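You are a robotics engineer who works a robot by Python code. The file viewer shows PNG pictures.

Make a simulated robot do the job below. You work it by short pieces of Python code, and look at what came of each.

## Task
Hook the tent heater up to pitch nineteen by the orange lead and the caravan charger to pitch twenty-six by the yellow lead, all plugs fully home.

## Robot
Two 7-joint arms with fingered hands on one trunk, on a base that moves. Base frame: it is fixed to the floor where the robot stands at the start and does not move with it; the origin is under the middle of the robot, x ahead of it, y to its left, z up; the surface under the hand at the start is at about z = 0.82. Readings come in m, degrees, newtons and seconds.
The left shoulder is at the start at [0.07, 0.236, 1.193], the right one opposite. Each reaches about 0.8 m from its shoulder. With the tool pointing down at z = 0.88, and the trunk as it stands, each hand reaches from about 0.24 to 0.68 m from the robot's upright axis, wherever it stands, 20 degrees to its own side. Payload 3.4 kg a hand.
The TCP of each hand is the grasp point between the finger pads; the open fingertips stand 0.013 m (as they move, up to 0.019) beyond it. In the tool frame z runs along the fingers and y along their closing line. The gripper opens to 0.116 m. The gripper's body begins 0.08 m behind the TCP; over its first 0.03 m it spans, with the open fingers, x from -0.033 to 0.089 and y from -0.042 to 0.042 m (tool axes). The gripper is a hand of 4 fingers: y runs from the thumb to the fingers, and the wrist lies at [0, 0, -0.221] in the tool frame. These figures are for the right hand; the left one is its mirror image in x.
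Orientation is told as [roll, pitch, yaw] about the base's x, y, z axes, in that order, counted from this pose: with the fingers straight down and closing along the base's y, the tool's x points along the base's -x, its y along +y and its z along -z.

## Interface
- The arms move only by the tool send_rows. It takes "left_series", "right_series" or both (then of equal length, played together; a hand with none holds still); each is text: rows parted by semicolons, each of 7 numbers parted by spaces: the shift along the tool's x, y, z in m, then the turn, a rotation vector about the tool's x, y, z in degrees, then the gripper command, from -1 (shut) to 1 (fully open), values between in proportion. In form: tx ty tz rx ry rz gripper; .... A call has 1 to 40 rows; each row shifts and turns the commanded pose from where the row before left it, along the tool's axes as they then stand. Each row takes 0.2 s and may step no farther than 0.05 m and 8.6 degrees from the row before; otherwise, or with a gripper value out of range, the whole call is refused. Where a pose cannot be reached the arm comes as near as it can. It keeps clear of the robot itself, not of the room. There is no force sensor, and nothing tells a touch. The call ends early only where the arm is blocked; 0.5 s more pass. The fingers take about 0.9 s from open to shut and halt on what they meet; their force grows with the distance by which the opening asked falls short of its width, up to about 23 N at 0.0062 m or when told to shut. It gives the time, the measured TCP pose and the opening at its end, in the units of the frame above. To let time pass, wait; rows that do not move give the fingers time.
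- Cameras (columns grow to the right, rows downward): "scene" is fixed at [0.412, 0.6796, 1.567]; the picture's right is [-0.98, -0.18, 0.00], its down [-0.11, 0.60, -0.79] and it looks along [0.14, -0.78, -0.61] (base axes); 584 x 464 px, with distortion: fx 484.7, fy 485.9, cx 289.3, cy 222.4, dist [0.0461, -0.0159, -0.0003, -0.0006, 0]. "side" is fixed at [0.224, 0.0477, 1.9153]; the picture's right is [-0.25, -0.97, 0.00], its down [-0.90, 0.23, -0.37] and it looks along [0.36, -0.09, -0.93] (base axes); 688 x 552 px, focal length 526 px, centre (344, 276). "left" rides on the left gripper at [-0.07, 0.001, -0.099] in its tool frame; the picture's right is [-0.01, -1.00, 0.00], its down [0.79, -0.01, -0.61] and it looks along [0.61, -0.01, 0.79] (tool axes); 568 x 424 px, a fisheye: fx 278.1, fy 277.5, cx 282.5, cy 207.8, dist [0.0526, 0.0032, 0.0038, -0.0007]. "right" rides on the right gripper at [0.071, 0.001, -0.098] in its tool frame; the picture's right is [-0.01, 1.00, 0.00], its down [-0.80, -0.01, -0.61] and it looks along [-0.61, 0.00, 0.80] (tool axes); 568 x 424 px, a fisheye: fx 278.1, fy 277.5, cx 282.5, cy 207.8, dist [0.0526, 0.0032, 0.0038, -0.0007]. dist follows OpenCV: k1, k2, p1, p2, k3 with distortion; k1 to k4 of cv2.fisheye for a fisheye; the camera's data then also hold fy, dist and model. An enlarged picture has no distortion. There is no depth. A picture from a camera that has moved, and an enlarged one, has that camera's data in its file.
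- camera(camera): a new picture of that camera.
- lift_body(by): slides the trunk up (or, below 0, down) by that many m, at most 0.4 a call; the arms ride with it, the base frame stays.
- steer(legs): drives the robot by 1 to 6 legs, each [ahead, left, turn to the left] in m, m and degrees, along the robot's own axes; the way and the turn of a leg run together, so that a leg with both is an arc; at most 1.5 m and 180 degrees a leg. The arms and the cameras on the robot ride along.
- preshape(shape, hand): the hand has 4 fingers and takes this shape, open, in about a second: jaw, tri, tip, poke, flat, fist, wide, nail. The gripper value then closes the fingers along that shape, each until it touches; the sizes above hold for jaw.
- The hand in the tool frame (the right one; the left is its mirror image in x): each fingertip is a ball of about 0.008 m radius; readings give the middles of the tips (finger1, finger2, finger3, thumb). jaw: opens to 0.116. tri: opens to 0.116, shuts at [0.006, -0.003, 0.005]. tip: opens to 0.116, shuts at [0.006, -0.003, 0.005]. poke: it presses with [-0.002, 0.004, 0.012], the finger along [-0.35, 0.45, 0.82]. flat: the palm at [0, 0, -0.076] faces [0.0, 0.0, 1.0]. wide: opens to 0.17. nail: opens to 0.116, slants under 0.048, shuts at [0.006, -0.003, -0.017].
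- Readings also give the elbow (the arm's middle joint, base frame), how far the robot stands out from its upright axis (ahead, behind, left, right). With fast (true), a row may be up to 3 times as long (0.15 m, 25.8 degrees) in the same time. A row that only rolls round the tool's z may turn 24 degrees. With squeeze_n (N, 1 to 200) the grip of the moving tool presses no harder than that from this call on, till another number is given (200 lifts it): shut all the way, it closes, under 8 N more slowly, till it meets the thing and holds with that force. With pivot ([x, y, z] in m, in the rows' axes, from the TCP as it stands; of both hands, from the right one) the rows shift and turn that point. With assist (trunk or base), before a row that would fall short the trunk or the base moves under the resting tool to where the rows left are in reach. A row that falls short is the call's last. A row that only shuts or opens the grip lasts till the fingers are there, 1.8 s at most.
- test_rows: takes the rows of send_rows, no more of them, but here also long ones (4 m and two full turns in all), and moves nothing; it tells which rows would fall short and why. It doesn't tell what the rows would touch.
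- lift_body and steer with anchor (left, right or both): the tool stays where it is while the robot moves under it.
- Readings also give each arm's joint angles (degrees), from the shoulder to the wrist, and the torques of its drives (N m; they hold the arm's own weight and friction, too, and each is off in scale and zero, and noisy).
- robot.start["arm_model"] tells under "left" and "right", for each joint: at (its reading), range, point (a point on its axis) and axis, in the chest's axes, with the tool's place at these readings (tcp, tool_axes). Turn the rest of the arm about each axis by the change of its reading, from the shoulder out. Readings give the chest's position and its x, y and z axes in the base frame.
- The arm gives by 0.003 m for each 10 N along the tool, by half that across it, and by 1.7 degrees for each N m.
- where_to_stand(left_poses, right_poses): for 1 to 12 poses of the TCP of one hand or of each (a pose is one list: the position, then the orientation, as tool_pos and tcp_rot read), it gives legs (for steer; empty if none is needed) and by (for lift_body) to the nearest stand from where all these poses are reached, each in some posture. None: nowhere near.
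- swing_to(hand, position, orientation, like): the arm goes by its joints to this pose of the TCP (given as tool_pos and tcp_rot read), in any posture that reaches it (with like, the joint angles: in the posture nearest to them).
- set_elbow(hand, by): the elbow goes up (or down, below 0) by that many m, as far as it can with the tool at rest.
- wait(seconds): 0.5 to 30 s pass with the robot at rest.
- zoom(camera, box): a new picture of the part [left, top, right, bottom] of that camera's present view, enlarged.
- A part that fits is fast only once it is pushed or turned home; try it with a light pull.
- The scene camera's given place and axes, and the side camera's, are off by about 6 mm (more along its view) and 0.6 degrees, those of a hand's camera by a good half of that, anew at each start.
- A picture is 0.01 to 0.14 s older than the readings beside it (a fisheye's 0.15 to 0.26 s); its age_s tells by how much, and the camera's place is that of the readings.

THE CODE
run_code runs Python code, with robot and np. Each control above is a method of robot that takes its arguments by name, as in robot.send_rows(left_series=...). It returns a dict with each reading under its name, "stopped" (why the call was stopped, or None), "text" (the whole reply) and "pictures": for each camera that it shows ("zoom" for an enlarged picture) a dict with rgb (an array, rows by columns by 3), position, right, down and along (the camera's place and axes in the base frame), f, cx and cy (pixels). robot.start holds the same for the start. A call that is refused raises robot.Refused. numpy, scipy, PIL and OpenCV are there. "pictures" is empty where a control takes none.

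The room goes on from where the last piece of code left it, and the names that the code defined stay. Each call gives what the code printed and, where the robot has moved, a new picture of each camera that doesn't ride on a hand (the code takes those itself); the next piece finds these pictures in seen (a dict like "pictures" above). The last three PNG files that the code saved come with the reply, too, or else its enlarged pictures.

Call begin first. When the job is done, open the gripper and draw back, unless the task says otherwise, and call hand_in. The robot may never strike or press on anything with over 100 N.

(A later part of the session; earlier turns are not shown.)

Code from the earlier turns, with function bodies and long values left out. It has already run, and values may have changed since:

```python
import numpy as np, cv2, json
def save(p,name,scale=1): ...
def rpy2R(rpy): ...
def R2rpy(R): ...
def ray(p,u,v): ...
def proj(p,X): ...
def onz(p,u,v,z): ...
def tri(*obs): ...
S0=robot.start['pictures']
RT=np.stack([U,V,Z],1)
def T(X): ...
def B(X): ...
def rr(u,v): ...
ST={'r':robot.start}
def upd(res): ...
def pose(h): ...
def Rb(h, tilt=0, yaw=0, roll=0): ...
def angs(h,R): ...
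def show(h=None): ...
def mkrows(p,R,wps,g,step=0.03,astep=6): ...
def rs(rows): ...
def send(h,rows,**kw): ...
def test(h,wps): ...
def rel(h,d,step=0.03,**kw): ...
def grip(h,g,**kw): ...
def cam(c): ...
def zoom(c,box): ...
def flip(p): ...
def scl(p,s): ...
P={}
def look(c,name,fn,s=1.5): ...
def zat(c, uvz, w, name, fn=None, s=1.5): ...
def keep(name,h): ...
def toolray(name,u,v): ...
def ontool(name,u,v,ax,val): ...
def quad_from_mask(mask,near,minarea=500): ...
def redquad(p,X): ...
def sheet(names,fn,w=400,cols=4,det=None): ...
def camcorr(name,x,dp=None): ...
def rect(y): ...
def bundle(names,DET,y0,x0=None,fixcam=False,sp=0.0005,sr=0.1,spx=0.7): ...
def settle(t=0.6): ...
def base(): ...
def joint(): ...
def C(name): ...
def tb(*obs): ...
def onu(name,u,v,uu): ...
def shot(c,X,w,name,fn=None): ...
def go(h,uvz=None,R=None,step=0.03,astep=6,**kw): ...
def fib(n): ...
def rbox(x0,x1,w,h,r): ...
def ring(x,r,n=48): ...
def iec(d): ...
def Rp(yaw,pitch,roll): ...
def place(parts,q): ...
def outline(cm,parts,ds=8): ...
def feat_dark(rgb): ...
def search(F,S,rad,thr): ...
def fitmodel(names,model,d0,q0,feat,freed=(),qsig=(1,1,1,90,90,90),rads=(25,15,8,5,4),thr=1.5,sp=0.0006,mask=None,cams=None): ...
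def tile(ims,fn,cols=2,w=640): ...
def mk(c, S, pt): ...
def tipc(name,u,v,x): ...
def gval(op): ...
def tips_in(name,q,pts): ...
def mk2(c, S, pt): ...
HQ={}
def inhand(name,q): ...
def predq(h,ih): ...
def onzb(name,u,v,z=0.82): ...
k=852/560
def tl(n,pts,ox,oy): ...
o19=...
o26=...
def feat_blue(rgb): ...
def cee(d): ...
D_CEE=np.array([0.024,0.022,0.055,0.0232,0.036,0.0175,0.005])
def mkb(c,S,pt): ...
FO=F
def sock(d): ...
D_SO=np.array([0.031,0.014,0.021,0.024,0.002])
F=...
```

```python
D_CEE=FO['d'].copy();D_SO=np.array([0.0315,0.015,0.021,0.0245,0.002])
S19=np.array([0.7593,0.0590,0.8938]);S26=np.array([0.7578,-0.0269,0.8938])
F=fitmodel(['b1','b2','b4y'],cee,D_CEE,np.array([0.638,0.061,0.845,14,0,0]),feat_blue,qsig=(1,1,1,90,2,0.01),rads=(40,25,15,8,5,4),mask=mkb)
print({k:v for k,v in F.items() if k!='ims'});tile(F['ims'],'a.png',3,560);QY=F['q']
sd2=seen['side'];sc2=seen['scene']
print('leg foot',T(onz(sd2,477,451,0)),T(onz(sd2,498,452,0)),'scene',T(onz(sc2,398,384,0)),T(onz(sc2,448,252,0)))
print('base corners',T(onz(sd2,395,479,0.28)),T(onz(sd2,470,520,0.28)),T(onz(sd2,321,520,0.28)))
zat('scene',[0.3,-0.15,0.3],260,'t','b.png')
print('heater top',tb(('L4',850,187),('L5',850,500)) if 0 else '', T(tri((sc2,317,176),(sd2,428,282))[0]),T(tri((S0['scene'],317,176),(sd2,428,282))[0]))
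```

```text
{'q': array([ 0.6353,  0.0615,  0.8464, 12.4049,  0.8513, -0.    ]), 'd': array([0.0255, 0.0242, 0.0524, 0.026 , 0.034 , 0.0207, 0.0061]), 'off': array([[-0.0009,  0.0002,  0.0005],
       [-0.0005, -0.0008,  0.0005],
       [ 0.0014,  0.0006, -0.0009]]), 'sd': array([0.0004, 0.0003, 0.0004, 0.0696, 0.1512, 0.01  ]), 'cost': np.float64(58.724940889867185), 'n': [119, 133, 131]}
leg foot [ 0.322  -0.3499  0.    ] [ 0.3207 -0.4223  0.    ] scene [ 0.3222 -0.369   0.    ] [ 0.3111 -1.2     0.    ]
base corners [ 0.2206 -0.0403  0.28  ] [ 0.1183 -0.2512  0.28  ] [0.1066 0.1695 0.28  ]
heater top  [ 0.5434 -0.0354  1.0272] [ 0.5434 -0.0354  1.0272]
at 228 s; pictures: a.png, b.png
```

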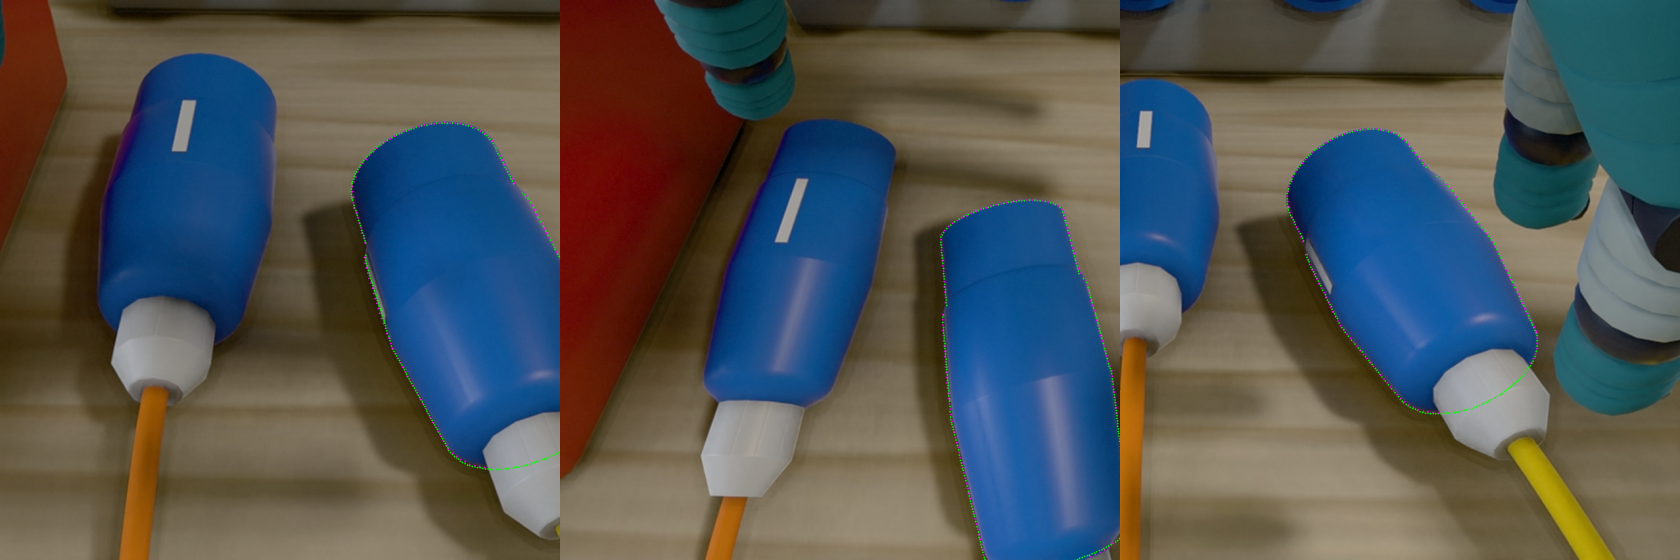

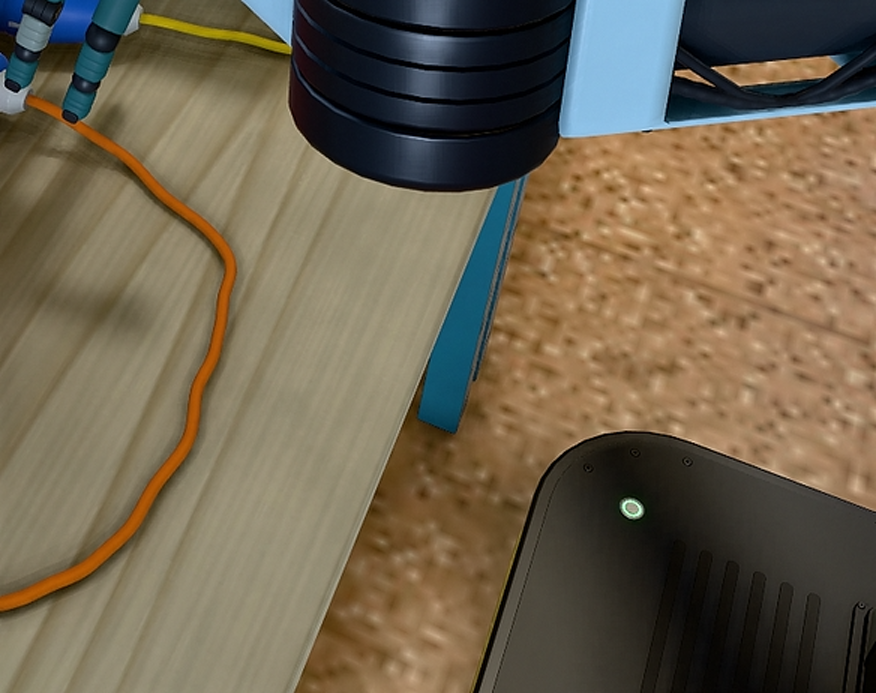

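```python
def axis(q): return Rp(*q[3:])[:,0]
g=QY[:3]-0.056*axis(QY);print(g)
grip('left',gval(0.068))
go('left',[g[0],g[1],0.92],Rb('left',12,12.4));settle()
go('left',[g[0],g[1],0.875],Rb('left',12,12.4),step=0.01);settle();show('left')
look('left','t','a.png')
go('left',[g[0],g[1],0.853],Rb('left',12,12.4),step=0.006);settle();show('left')
look('left','t','b.png');print(ST['r']['left_fingertips'])
```

```text
[0.5807 0.0495 0.8456]
left uvz [0.5836 0.0487 0.8748] tilt,yaw,roll [12.1 12.6  0. ] open 0.0672 q [88.5, 21.1, -105.6, 74.0, 81.3, -69.3, -21.0] elbow [0.335 0.254 1.173]
left uvz [0.5804 0.051  0.8533] tilt,yaw,roll [12.1 12.6  0. ] open 0.0672 q [86.3, 21.0, -106.3, 73.5, 79.6, -67.4, -20.4] elbow [0.332 0.252 1.163]
[[-0.0189, 0.0415, 0.0038], [0.0192, 0.0411, 0.0046], [0.0196, -0.042, 0.0053], [-0.0191, -0.0422, 0.0037]]
at 235 s; pictures: scene, side, a.png, b.png
```

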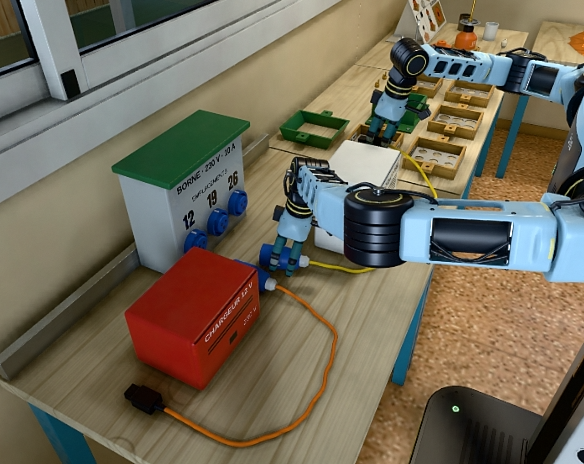

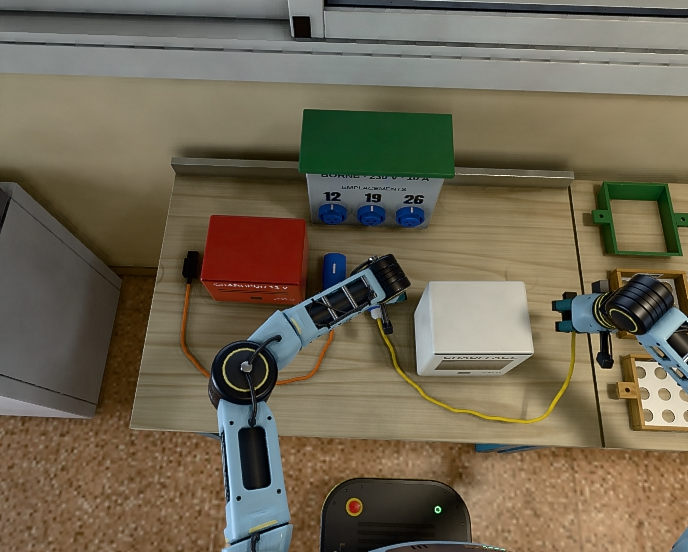

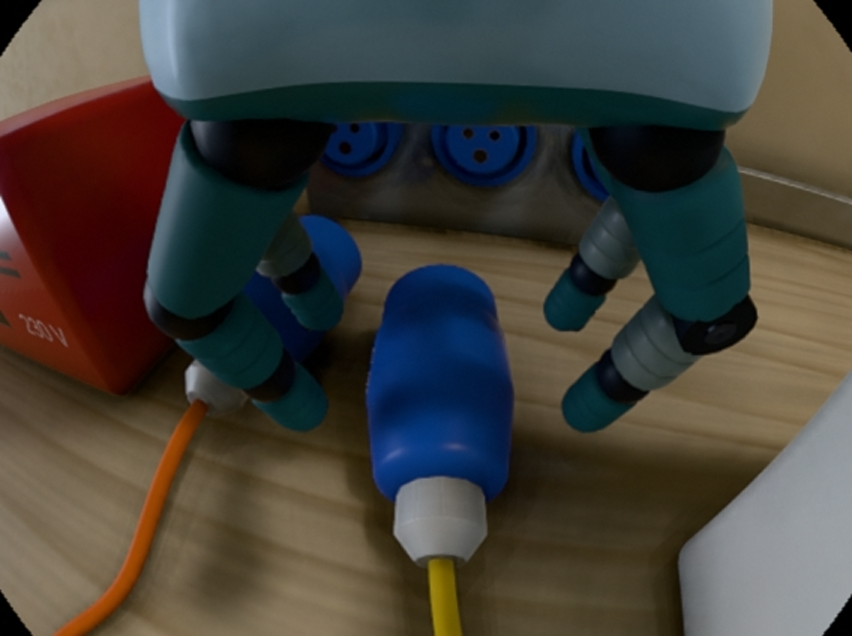

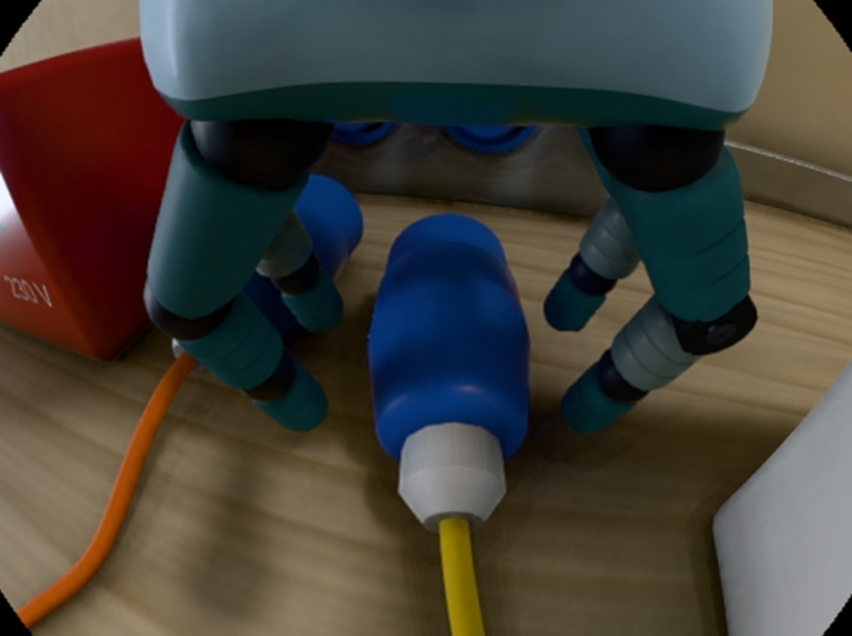

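```python
rel('left',[0,-0.0013,-0.001])
res=grip('left',-1,squeeze_n=7);settle();print(ST['r']['left_opening'],ST['r']['left_fingertips'])
look('left','t','a.png')
res=grip('left',-1,squeeze_n=16);settle();print(ST['r']['left_opening'],ST['r']['left_fingertips'])
rel('left',[0,0,0.035],step=0.008);settle();show('left');print(ST['r']['left_fingertips'])
look('left','t','b.png')
```

```text
0.0416 [[-0.0187, 0.0277, 0.0042], [0.0187, 0.0324, 0.0052], [0.0185, -0.0318, 0.0056], [-0.0188, -0.0262, 0.004]]
0.0408 [[-0.0188, 0.0268, 0.0042], [0.019, 0.0313, 0.0056], [0.0199, -0.0301, 0.0055], [-0.0188, -0.0256, 0.0038]]
left uvz [0.5807 0.0477 0.8863] tilt,yaw,roll [12.  12.3  0.2] open 0.0408 q [89.1, 22.0, -104.1, 75.4, 81.1, -71.1, -21.2] elbow [0.332 0.258 1.182]
[[-0.0188, 0.0268, 0.0042], [0.019, 0.0313, 0.0056], [0.0199, -0.0301, 0.0055], [-0.0188, -0.0256, 0.0038]]
at 242 s; pictures: scene, side, a.png, b.png
```

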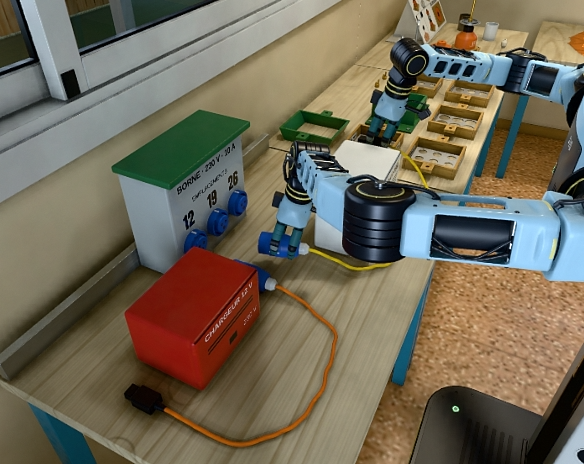

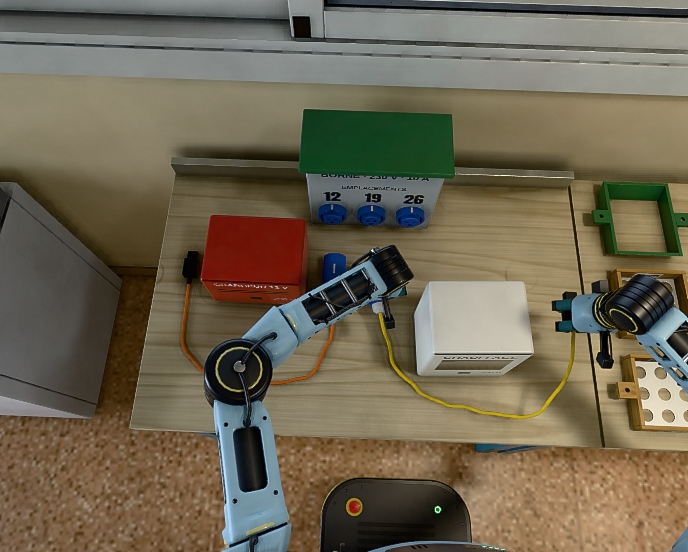

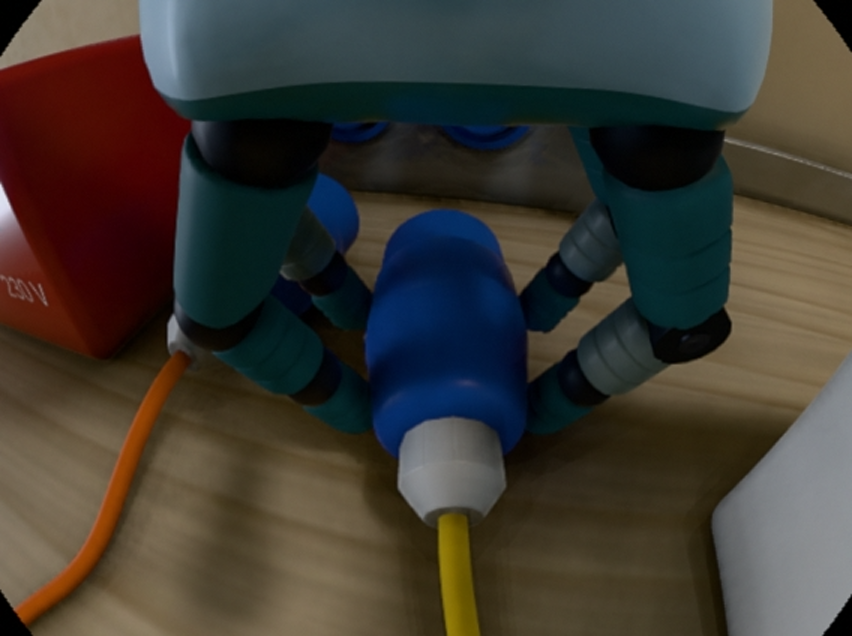

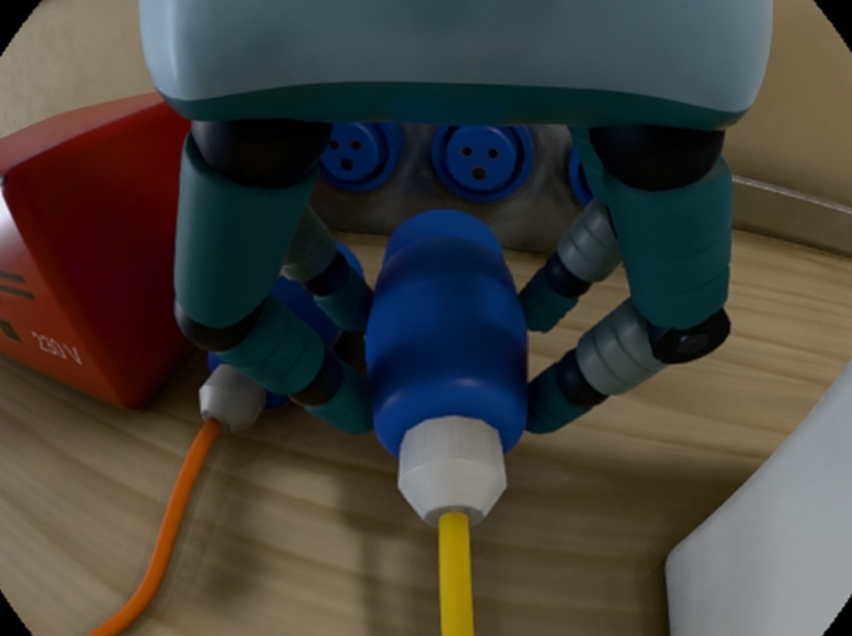

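```python
print(test('left',[([0.46,0.085,0.885],Rb('left',12,0,0)),([0.42,0.10,0.885],Rb('left',12,0,27)),([0.42,0.10,0.852],Rb('left',12,0,27))]))
go('left',[0.50,0.07,0.885],Rb('left',12,3,0),step=0.015)
go('left',[0.42,0.10,0.885],Rb('left',12,0,5),step=0.015)
go('left',[0.42,0.10,0.875],Rb('left',12,0,27),step=0.015,astep=4);settle();show('left')
look('left','t','a.png')
zat('side',[0.40,0.03,0.95],200,'t','b.png')
```

```text
every row is in reach
left fingertips at the last pose, as now bent (base frame): [[0.41, -0.033, 0.833], [0.444, -0.05, 0.837], [0.459, 0.003, 0.865], [0.422, 0.011, 0.856]]
left uvz [0.4204 0.1003 0.8739] tilt,yaw,roll [12.1  0.3 27.1] open 0.0408 q [93.6, 25.6, -116.5, 111.6, 70.0, -92.0, -3.2] elbow [0.326 0.279 1.195]
at 247 s; pictures: scene, side, a.png, b.png
```

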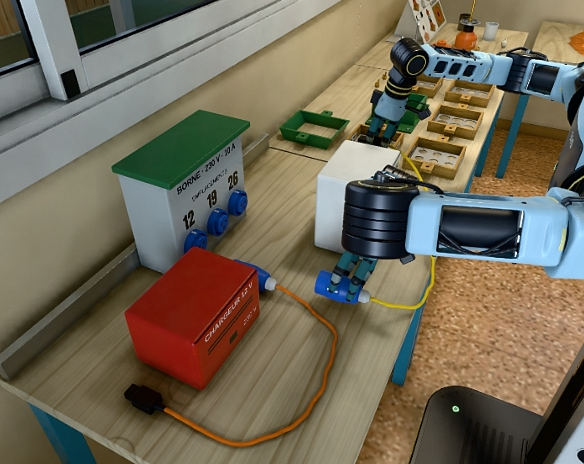

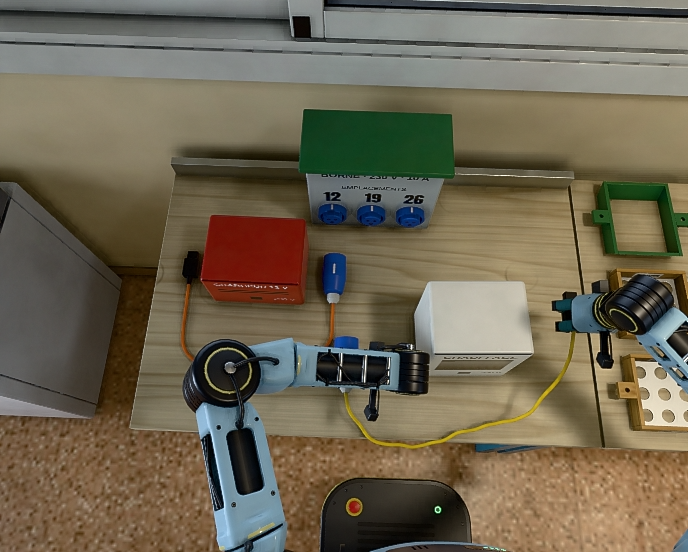

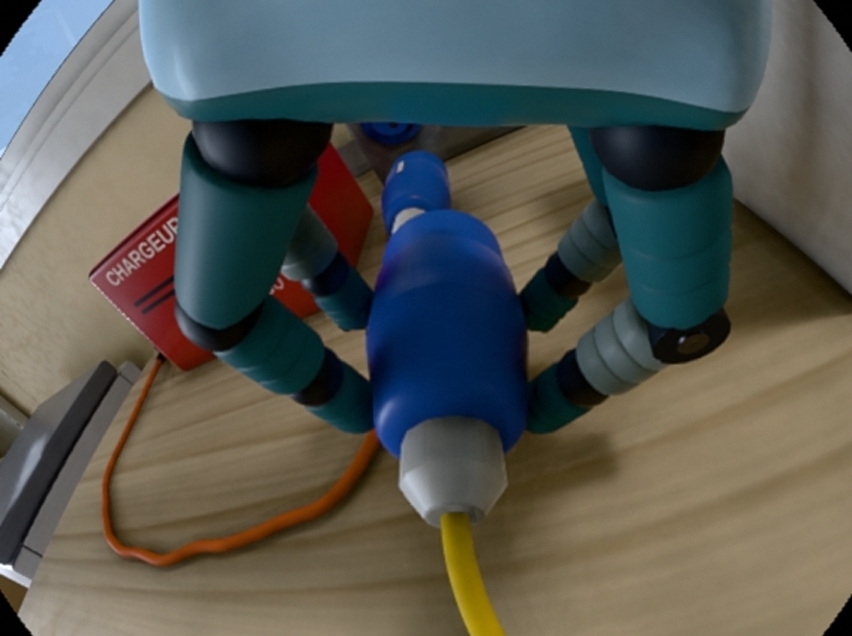

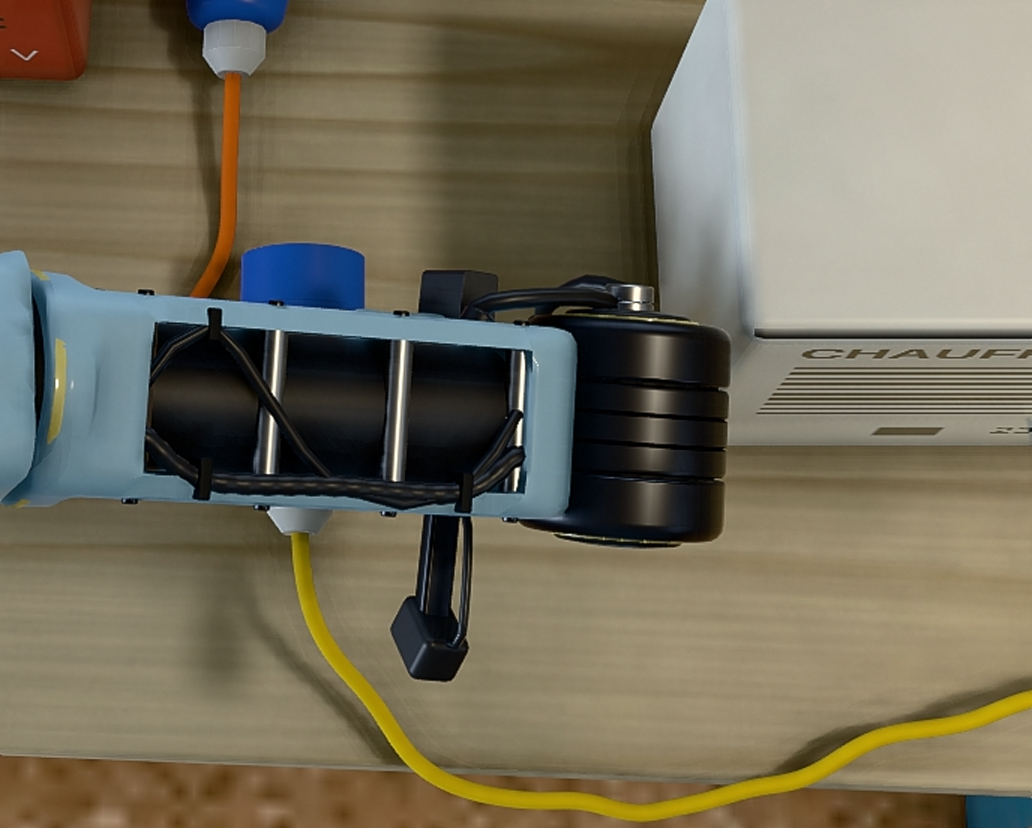

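```python
go('left',[0.418,0.103,0.8515],Rb('left',12,0,27),step=0.005);settle();show('left')
grip('left',gval(0.055));settle();print(ST['r']['left_fingertips'])
look('left','t','a.png')
go('left',[0.418,0.104,0.853],Rb('left',12,0,15),astep=3)
grip('left',gval(0.068))
go('left',[0.418,0.107,0.858],Rb('left',10,0,0),astep=4);settle()
shot('left',[0.42,0.105,0.846],260,'yb1','b.png')
```

```text
left uvz [0.4169 0.1036 0.8534] tilt,yaw,roll [11.9 -0.1 27.1] open 0.0408 q [91.2, 25.1, -118.2, 110.8, 67.4, -90.4, -2.4] elbow [0.331 0.273 1.181]
[[-0.0199, 0.0358, 0.0045], [0.0193, 0.0355, 0.0046], [0.0186, -0.0362, 0.0054], [-0.0188, -0.0366, 0.0051]]
at 255 s; pictures: scene, side, a.png, b.png
```

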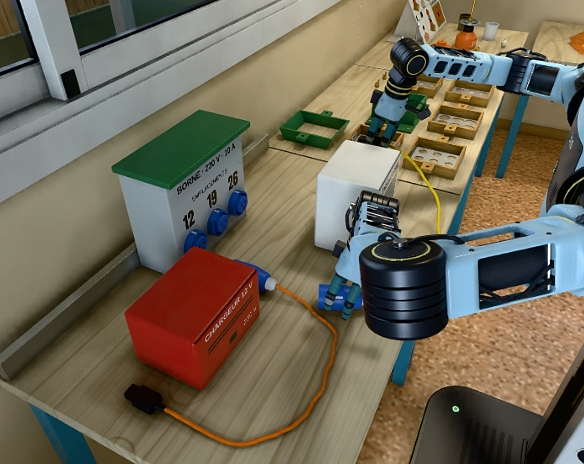

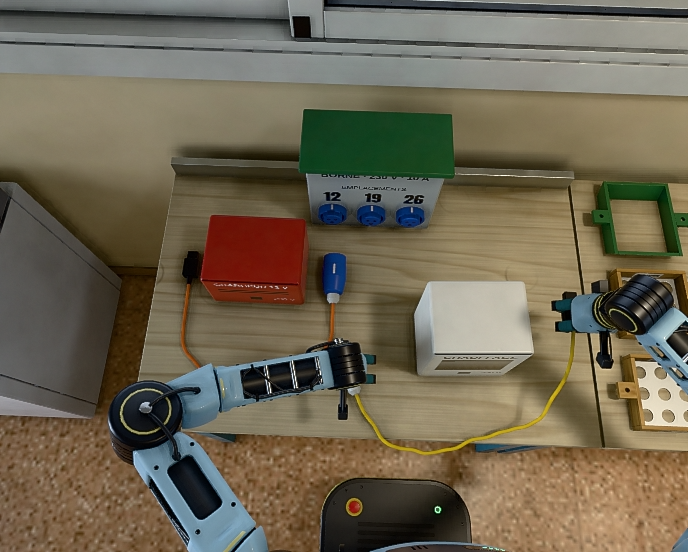

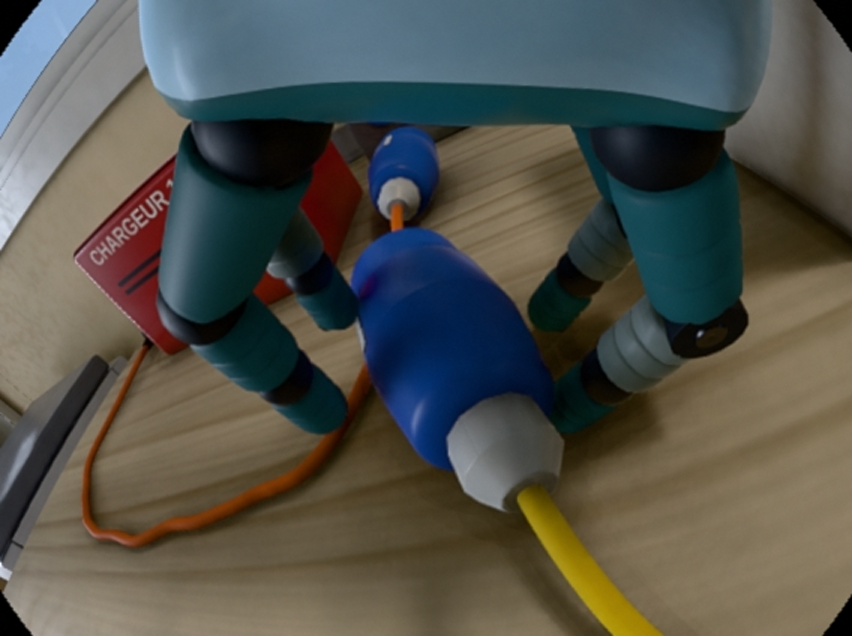

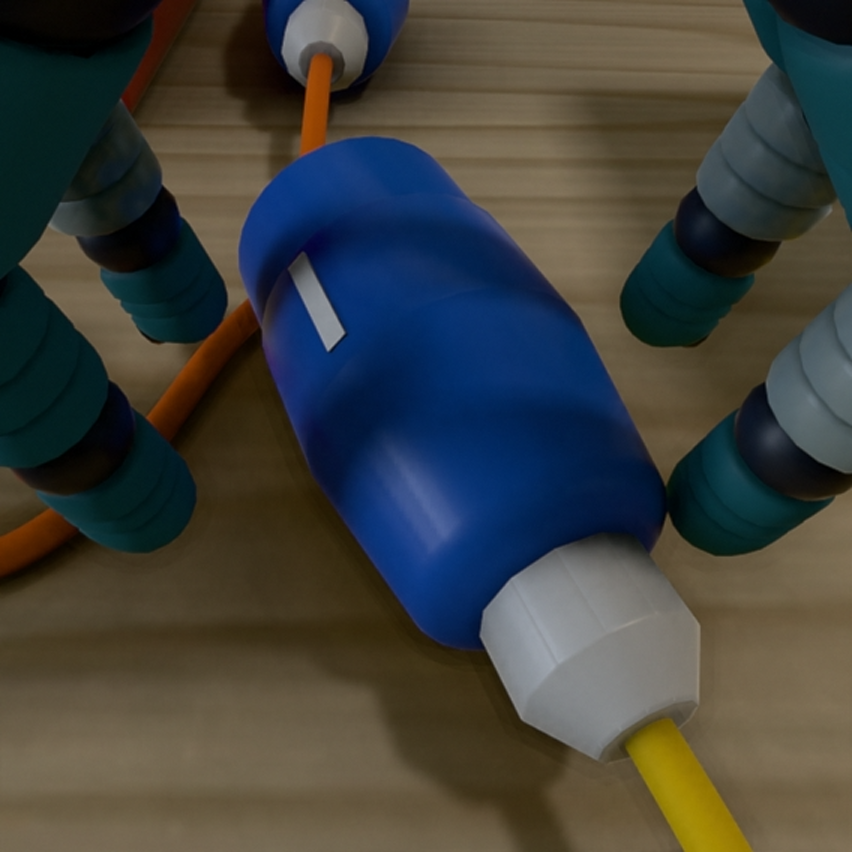

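```python
def markroll(c,q,uv=None):
    # angle of the white mark about the plug's axis; + = toward the right (same sense as roll)
    R=Rp(q[3],q[4],0)
    def hit(u,v):
        o,d=ray(c,u,v);o=R.T@(T(o)-q[:3]);d=R.T@T(d);r=0.0265
        A=d[1]**2+d[2]**2;Bq=o[1]*d[1]+o[2]*d[2];Cq=o[1]**2+o[2]**2-r*r;D=Bq*Bq-A*Cq
        if D<0: return None
        X=o+d*(-Bq-np.sqrt(D))/A;return X[0],np.degrees(np.arctan2(-X[1],X[2]))
    im=cv2.GaussianBlur(c['rgb'].astype(np.float32),(0,0),1)
    m=((im[...,0]>0.6*im[...,2])&(im[...,2]>0.75*im[...,0])&(im.min(2)>55)).astype(np.uint8)
    n,lab,st,cen=cv2.connectedComponentsWithStats(m);out=[]
    for i in range(1,n):
        if 100<st[i,4]<9000:
            h=hit(*cen[i])
            if h and -0.05<h[0]<-0.027: out.append((round(h[0],4),round(h[1],1),int(st[i,4])))
    return out
def fitblue(name,q0,fn='a.png',rads=(40,25,15,8,5,4),qsig=(1,1,1,90,2,0.01)):
    F=fitmodel([name] if isinstance(name,str) else name,cee,D_CEE,np.array(q0,float),feat_blue,qsig=qsig,rads=rads,mask=mkb)
    nm=name if isinstance(name,str) else name[-1]
    print(F['q'],'sd',F['sd'][:5],'cost',round(F['cost'],1),F['n'],'mark',markroll(C(nm),F['q']))
    if fn: tile(F['ims'],fn,len(F['ims']),700)
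    return F['q']
print(onzb('yb1',365,138,0.87),onzb('yb1',660,735,0.846))
QY=fitblue('yb1',[0.468,0.124,0.846,24,0,0],rads=(60,40,25,15,8,5,4))
print(markroll(C('b4'),FO['q']))
```

```text
[0.4706 0.12   0.87  ] [0.3695 0.0817 0.846 ]
[ 0.4705  0.1236  0.8457 21.9614  0.5403 -0.    ] sd [0.0001 0.0001 0.0001 0.0959 0.1901] cost 15.0 [149] mark [(np.float64(-0.0379), np.float64(26.3), 1748), (np.float64(-0.0391), np.float64(-44.4), 2010), (np.float64(-0.0297), np.float64(-75.3), 168)]
[(np.float64(-0.0311), np.float64(60.6), 1769), (np.float64(-0.0359), np.float64(-1.1), 2106)]
at 255 s; pictures: a.png
```

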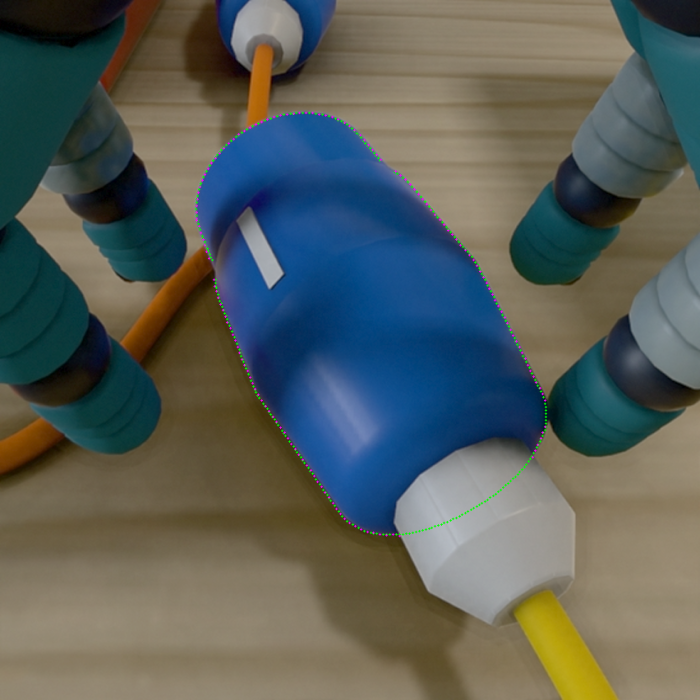

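```python
g=QY[:3]-0.056*axis(QY);print(g)
go('left',[g[0],g[1],0.856],Rb('left',11,22,-6),astep=4);settle()
rel('left',[0,0,-0.003]);show('left')
grip('left',-1,squeeze_n=7);grip('left',-1,squeeze_n=16);settle();print(ST['r']['left_fingertips'])
rel('left',[0,0,0.015],step=0.006)
go('left',[0.42,0.103,0.868],Rb('left',11,8,24),step=0.01,astep=4);settle()
go('left',[0.42,0.103,0.852],Rb('left',11,8,24),step=0.005);settle();show('left')
grip('left',gval(0.056));settle()
go('left',[0.42,0.104,0.854],Rb('left',11,10,12),astep=3)
grip('left',gval(0.070))
go('left',[0.42,0.104,0.860],Rb('left',12,15,0),astep=4);settle()
shot('left',[0.42,0.105,0.846],260,'yb2','b.png')
QY=fitblue('yb2',[0.47,0.12,0.846,20,0,0],rads=(60,40,25,15,8,5,4))
```

```text
[0.4186 0.1026 0.8452]
left uvz [0.4185 0.1019 0.8532] tilt,yaw,roll [10.9 22.2 -5.8] open 0.0687 q [87.8, 49.8, -112.2, 121.5, 62.9, -66.6, 11.9] elbow [0.266 0.372 1.175]
[[-0.0189, 0.0279, 0.005], [0.0194, 0.0309, 0.0044], [0.0201, -0.0304, 0.0036], [-0.0199, -0.0244, 0.0047]]
left uvz [0.4204 0.1041 0.8542] tilt,yaw,roll [11.1  8.  24.2] open 0.0399 q [89.8, 26.1, -116.0, 107.2, 70.8, -89.6, 1.2] elbow [0.327 0.278 1.183]
[ 0.474   0.1243  0.8459 24.4956  0.8481  0.    ] sd [0.0001 0.0001 0.0001 0.0745 0.1909] cost 12.9 [140] mark [(np.float64(-0.0397), np.float64(44.2), 1587), (np.float64(-0.0374), np.float64(0.4), 1889)]
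at 274 s; pictures: scene, side, b.png, a.png
```

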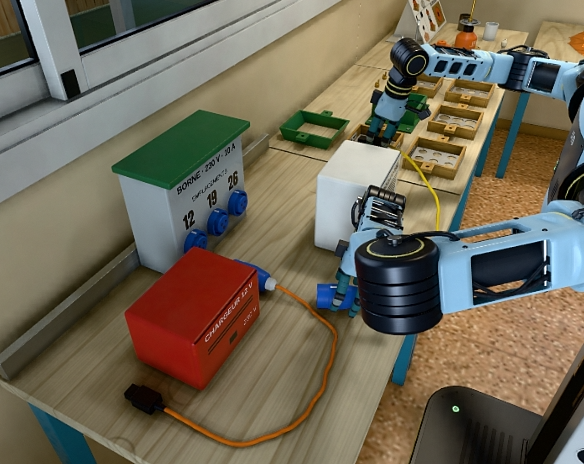

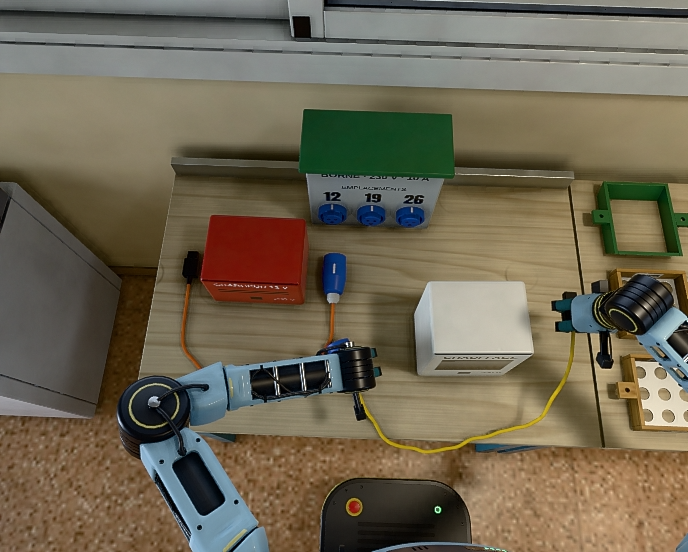

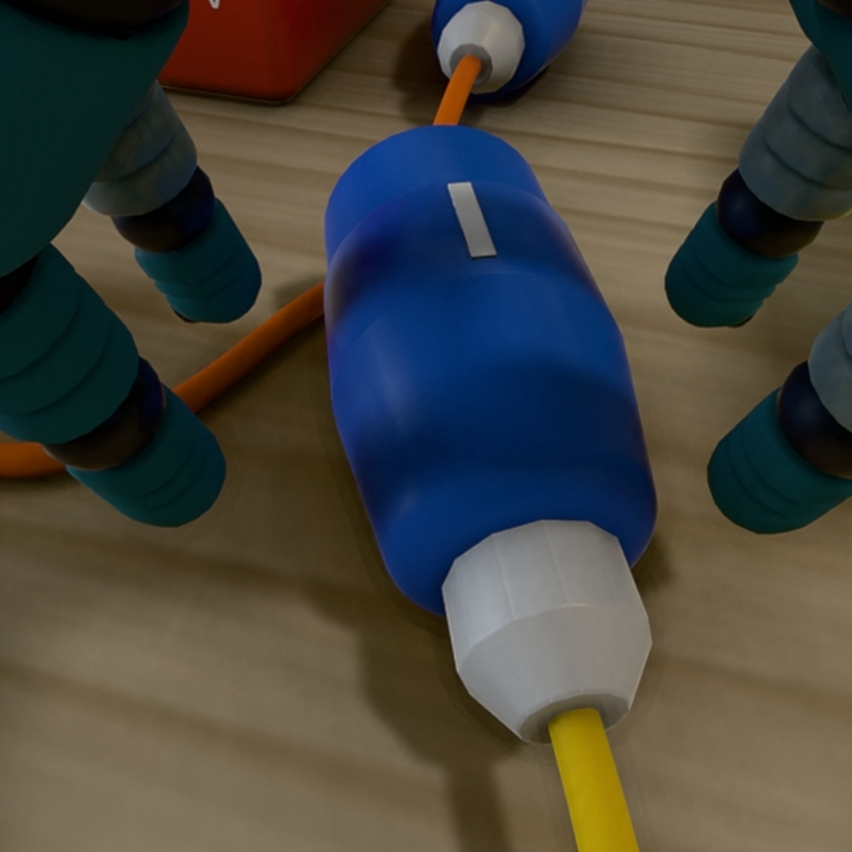

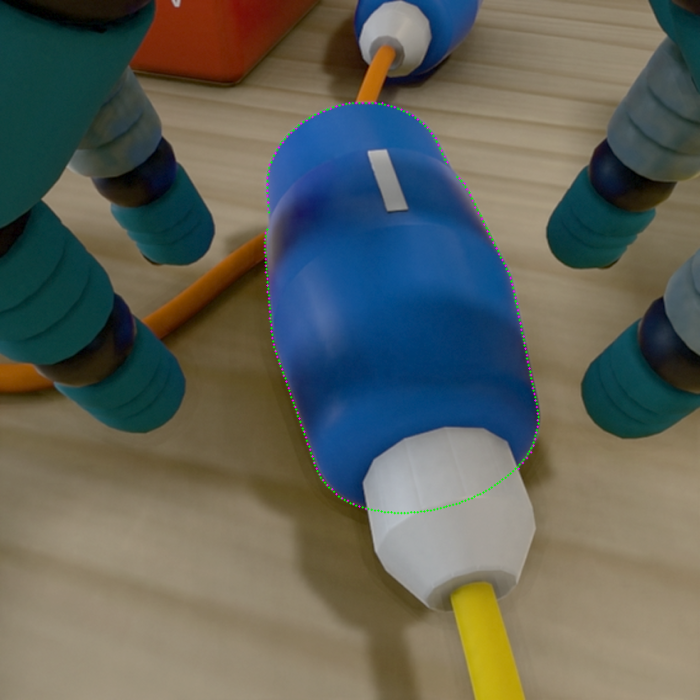

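```python
g=QY[:3]-0.056*axis(QY);print(g)
go('left',[g[0],g[1],0.856],Rb('left',18,24.5,0),astep=4);settle()
go('left',[g[0],g[1],0.8505],Rb('left',18,24.5,0),step=0.004);settle();show('left')
grip('left',-1,squeeze_n=7);grip('left',-1,squeeze_n=200);settle();print(ST['r']['left_fingertips'])
rel('left',[0,0,0.04],step=0.008);settle()
shot('left',T(pose('left')[0])+[0.01,0,0],260,'yb3','b.png')
QY=fitblue('yb3',QY+[0,0,0.04,0,0,0],qsig=(1,1,1,90,5,0.01))
print(test('right',[([0.44,-0.31,1.08],Rb('right',11)),([0.44,-0.23,1.13],Rb('right',11))]))
go('right',[0.44,-0.31,1.08],Rb('right',11),step=0.015);go('right',[0.45,-0.24,1.12],Rb('right',11),step=0.015);show()
```

```text
[0.4231 0.1011 0.8451]
left uvz [0.4237 0.0993 0.8507] tilt,yaw,roll [18.1 24.7  0. ] open 0.07 q [86.3, 42.6, -113.2, 120.4, 55.8, -75.4, 21.5] elbow [0.292 0.346 1.176]
[[-0.0191, 0.027, 0.0036], [0.0191, 0.0301, 0.0043], [0.0185, -0.0304, 0.003], [-0.0193, -0.026, 0.0037]]
[ 0.4759  0.1272  0.8861 25.9417  1.208  -0.    ] sd [0.0001 0.0001 0.0001 0.082  0.196 ] cost 8.7 [87] mark [(np.float64(-0.0381), np.float64(0.4), 1722), (np.float64(-0.0336), np.float64(-57.1), 193)]
every row is in reach
right fingertips at the last pose, as now bent (base frame): [[0.346, -0.326, 1.124], [0.385, -0.328, 1.131], [0.373, -0.368, 1.131], [0.342, -0.346, 1.124]]
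left uvz [0.4236 0.1028 0.8914] tilt,yaw,roll [18.1 24.7  0. ] open 0.0412 q [93.0, 44.7, -111.1, 124.3, 62.8, -78.6, 19.7] elbow [0.279 0.353 1.196]
right uvz [ 0.452  -0.2402  1.1212] tilt,yaw,roll [10.5 -0.2  0.1] open 0.0138 q [97.6, 50.2, -71.8, 111.6, 94.1, -105.4, -28.2] elbow [ 0.263 -0.485  1.228]
at 286 s; pictures: scene, side, b.png, a.png
```

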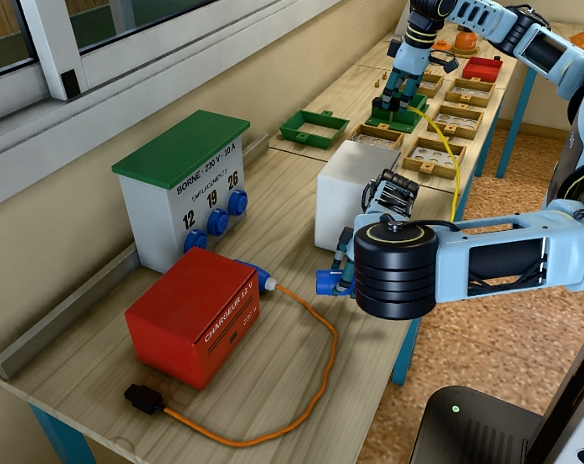

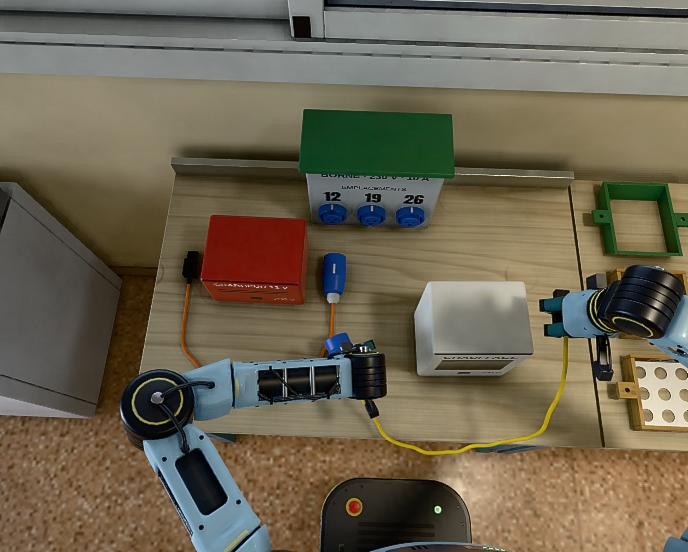

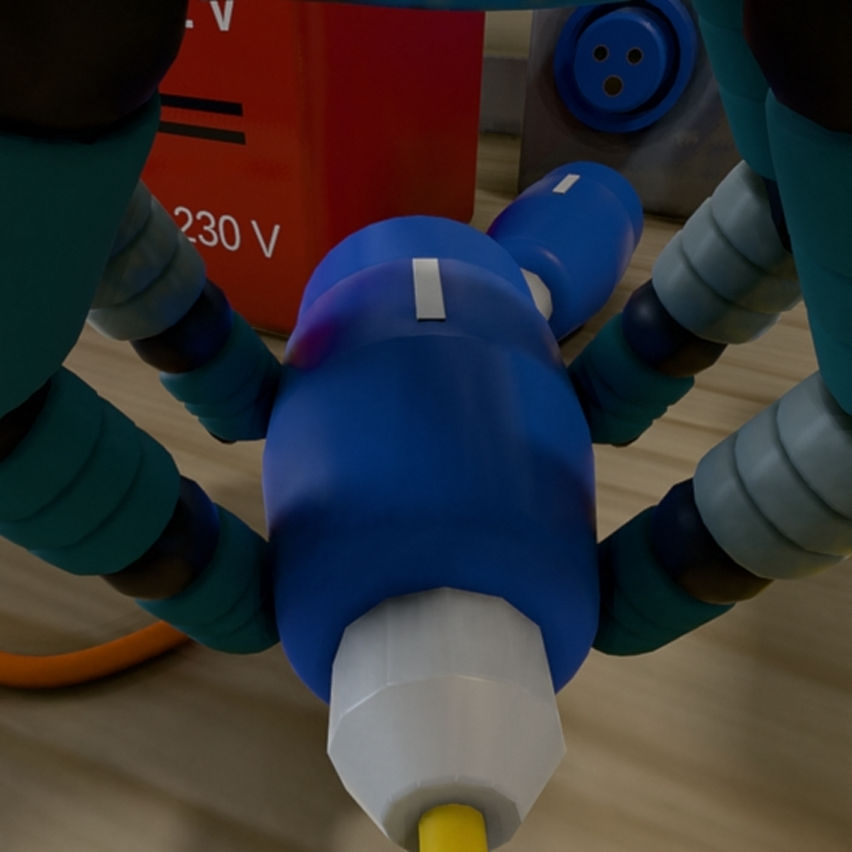

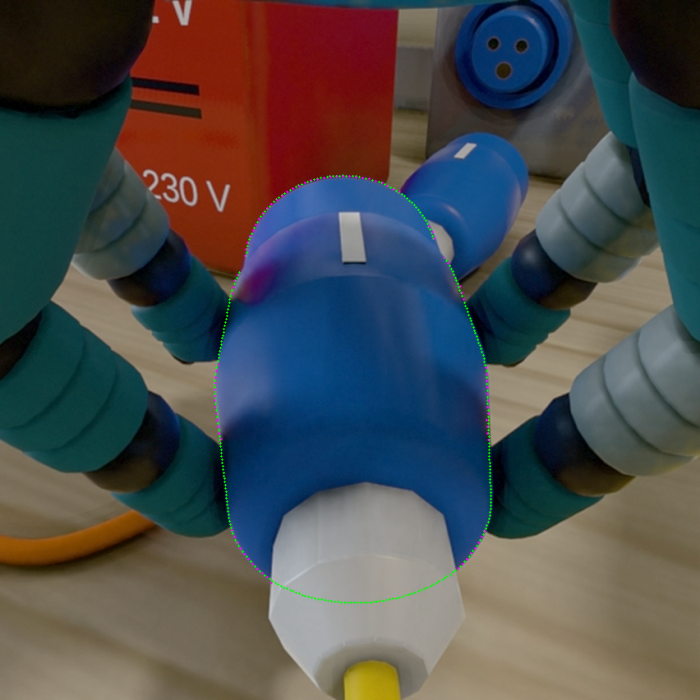

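```python
HQ['left']=inhand('yb3',QY)
go('left',[0.46,0.09,0.905],Rb('left',18,-2,0),step=0.015,astep=4)
upd(robot.steer(legs=[[0.085,-0.045,0]],anchor='right'));print(base());show()
print(test('left',[([0.645,0.02,0.90],Rb('left',18,-2,0)),([0.665,-0.027,0.90],Rb('left',18,-2,0)),([0.71,-0.027,0.90],Rb('left',18,-2,0))]))
go('left',[0.60,0.04,0.905],Rb('left',18,-2,0),step=0.015);settle()
look('left','t','a.png')
```

```text
(array([ 0.0845, -0.1021]), 0.09999999999999964)
left uvz [0.5453 0.0474 0.9053] tilt,yaw,roll [18. -2.  0.] open 0.0411 q [95.0, 46.8, -110.0, 119.5, 66.5, -69.0, -13.4] elbow [0.36  0.315 1.201]
right uvz [ 0.4525 -0.2388  1.121 ] tilt,yaw,roll [10.5 -0.1  0.1] open 0.0138 q [98.8, 47.9, -68.3, 127.4, 101.6, -106.6, -8.9] elbow [ 0.355 -0.518  1.233]
every row is in reach
left fingertips at the last pose, as now bent (base frame): [[0.651, -0.242, 0.89], [0.685, -0.256, 0.901], [0.703, -0.199, 0.902], [0.668, -0.192, 0.89]]
at 294 s; pictures: scene, side, a.png
```

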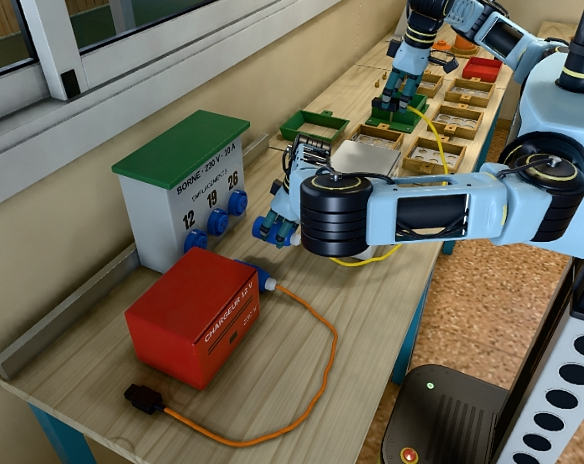

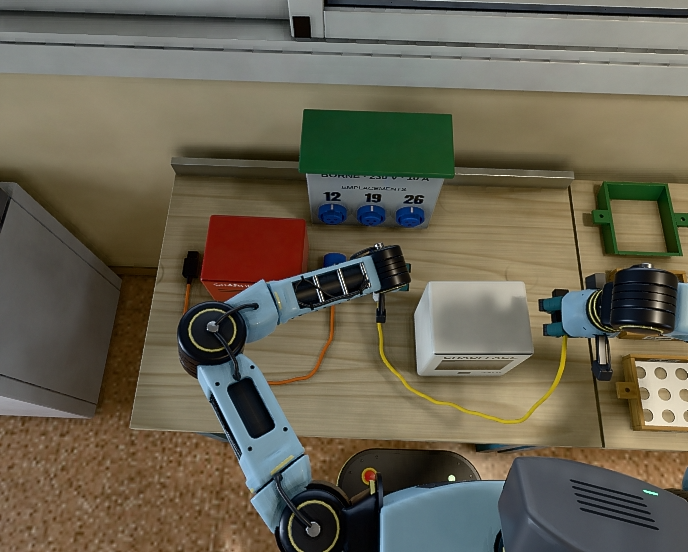

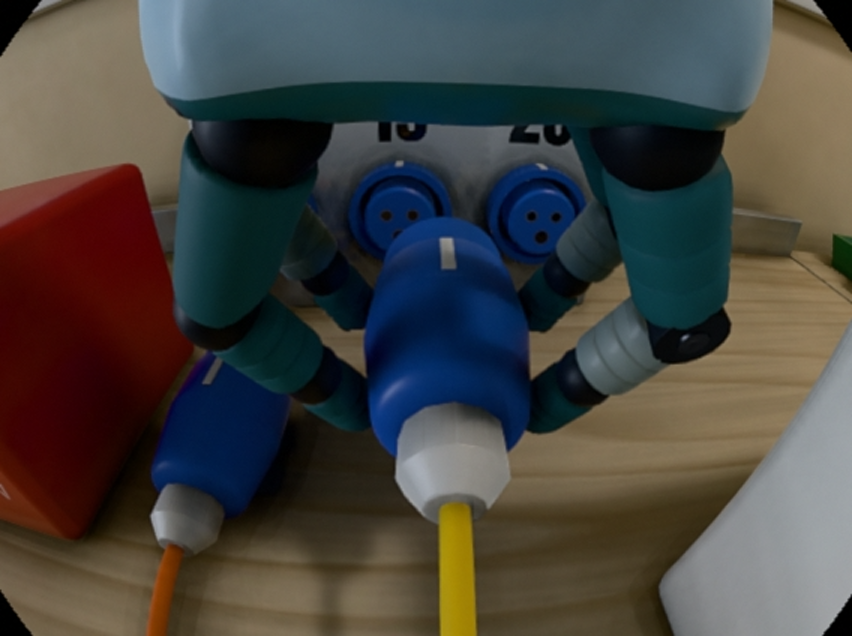

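```python
def toolfor(h,q):
    ih=HQ[h];R=RT@Rp(*q[3:])@ih[1].T;return T(B(q[:3])-R@ih[0]),R
go('right',[0.45,-0.20,1.12],Rb('right',11),step=0.015)
YAW=-1.05
p,R=toolfor('left',np.r_[0.70,0.01,0.896,YAW,0.7,0]);go('left',p,R,step=0.015)
p,R=toolfor('left',np.r_[0.720,S26[1]+0.0007,S26[2],YAW,0.7,0]);go('left',p,R,step=0.01);settle();show('left')
def mks(c,S,pt): return mkb(c,S,pt)&(S[:,0]==0)
def measure_blue(S,name,fn='a.png',w=230):
    q0=predq('left',HQ['left'])
    shot('left',q0[:3]+[-0.028,0,0.003],w,name)
    q=fitblue(name,q0*[1,1,1,1,1,0],fn=None,rads=(12,8,5,4),qsig=(1,1,1,90,1,0.01))
    return q
q=measure_blue(S26,'i1');save(P['i1'],'a.png')
shot('left',S26+[-0.02,0,0.01],110,'i1s','b.png')
```

```text
left uvz [ 0.663  -0.0225  0.899 ] tilt,yaw,roll [17.7 -2.4  0.2] open 0.0409 q [90.2, 22.8, -104.8, 82.2, 76.1, -66.4, -28.2] elbow [0.417 0.219 1.189]
[ 0.7194 -0.0248  0.8954 -2.3705  0.6728  0.    ] sd [0.0001 0.0001 0.0001 0.1023 0.1994] cost 6.3 [66] mark [(np.float64(-0.0378), np.float64(0.2), 2113)]
at 299 s; pictures: scene, side, a.png, b.png
```

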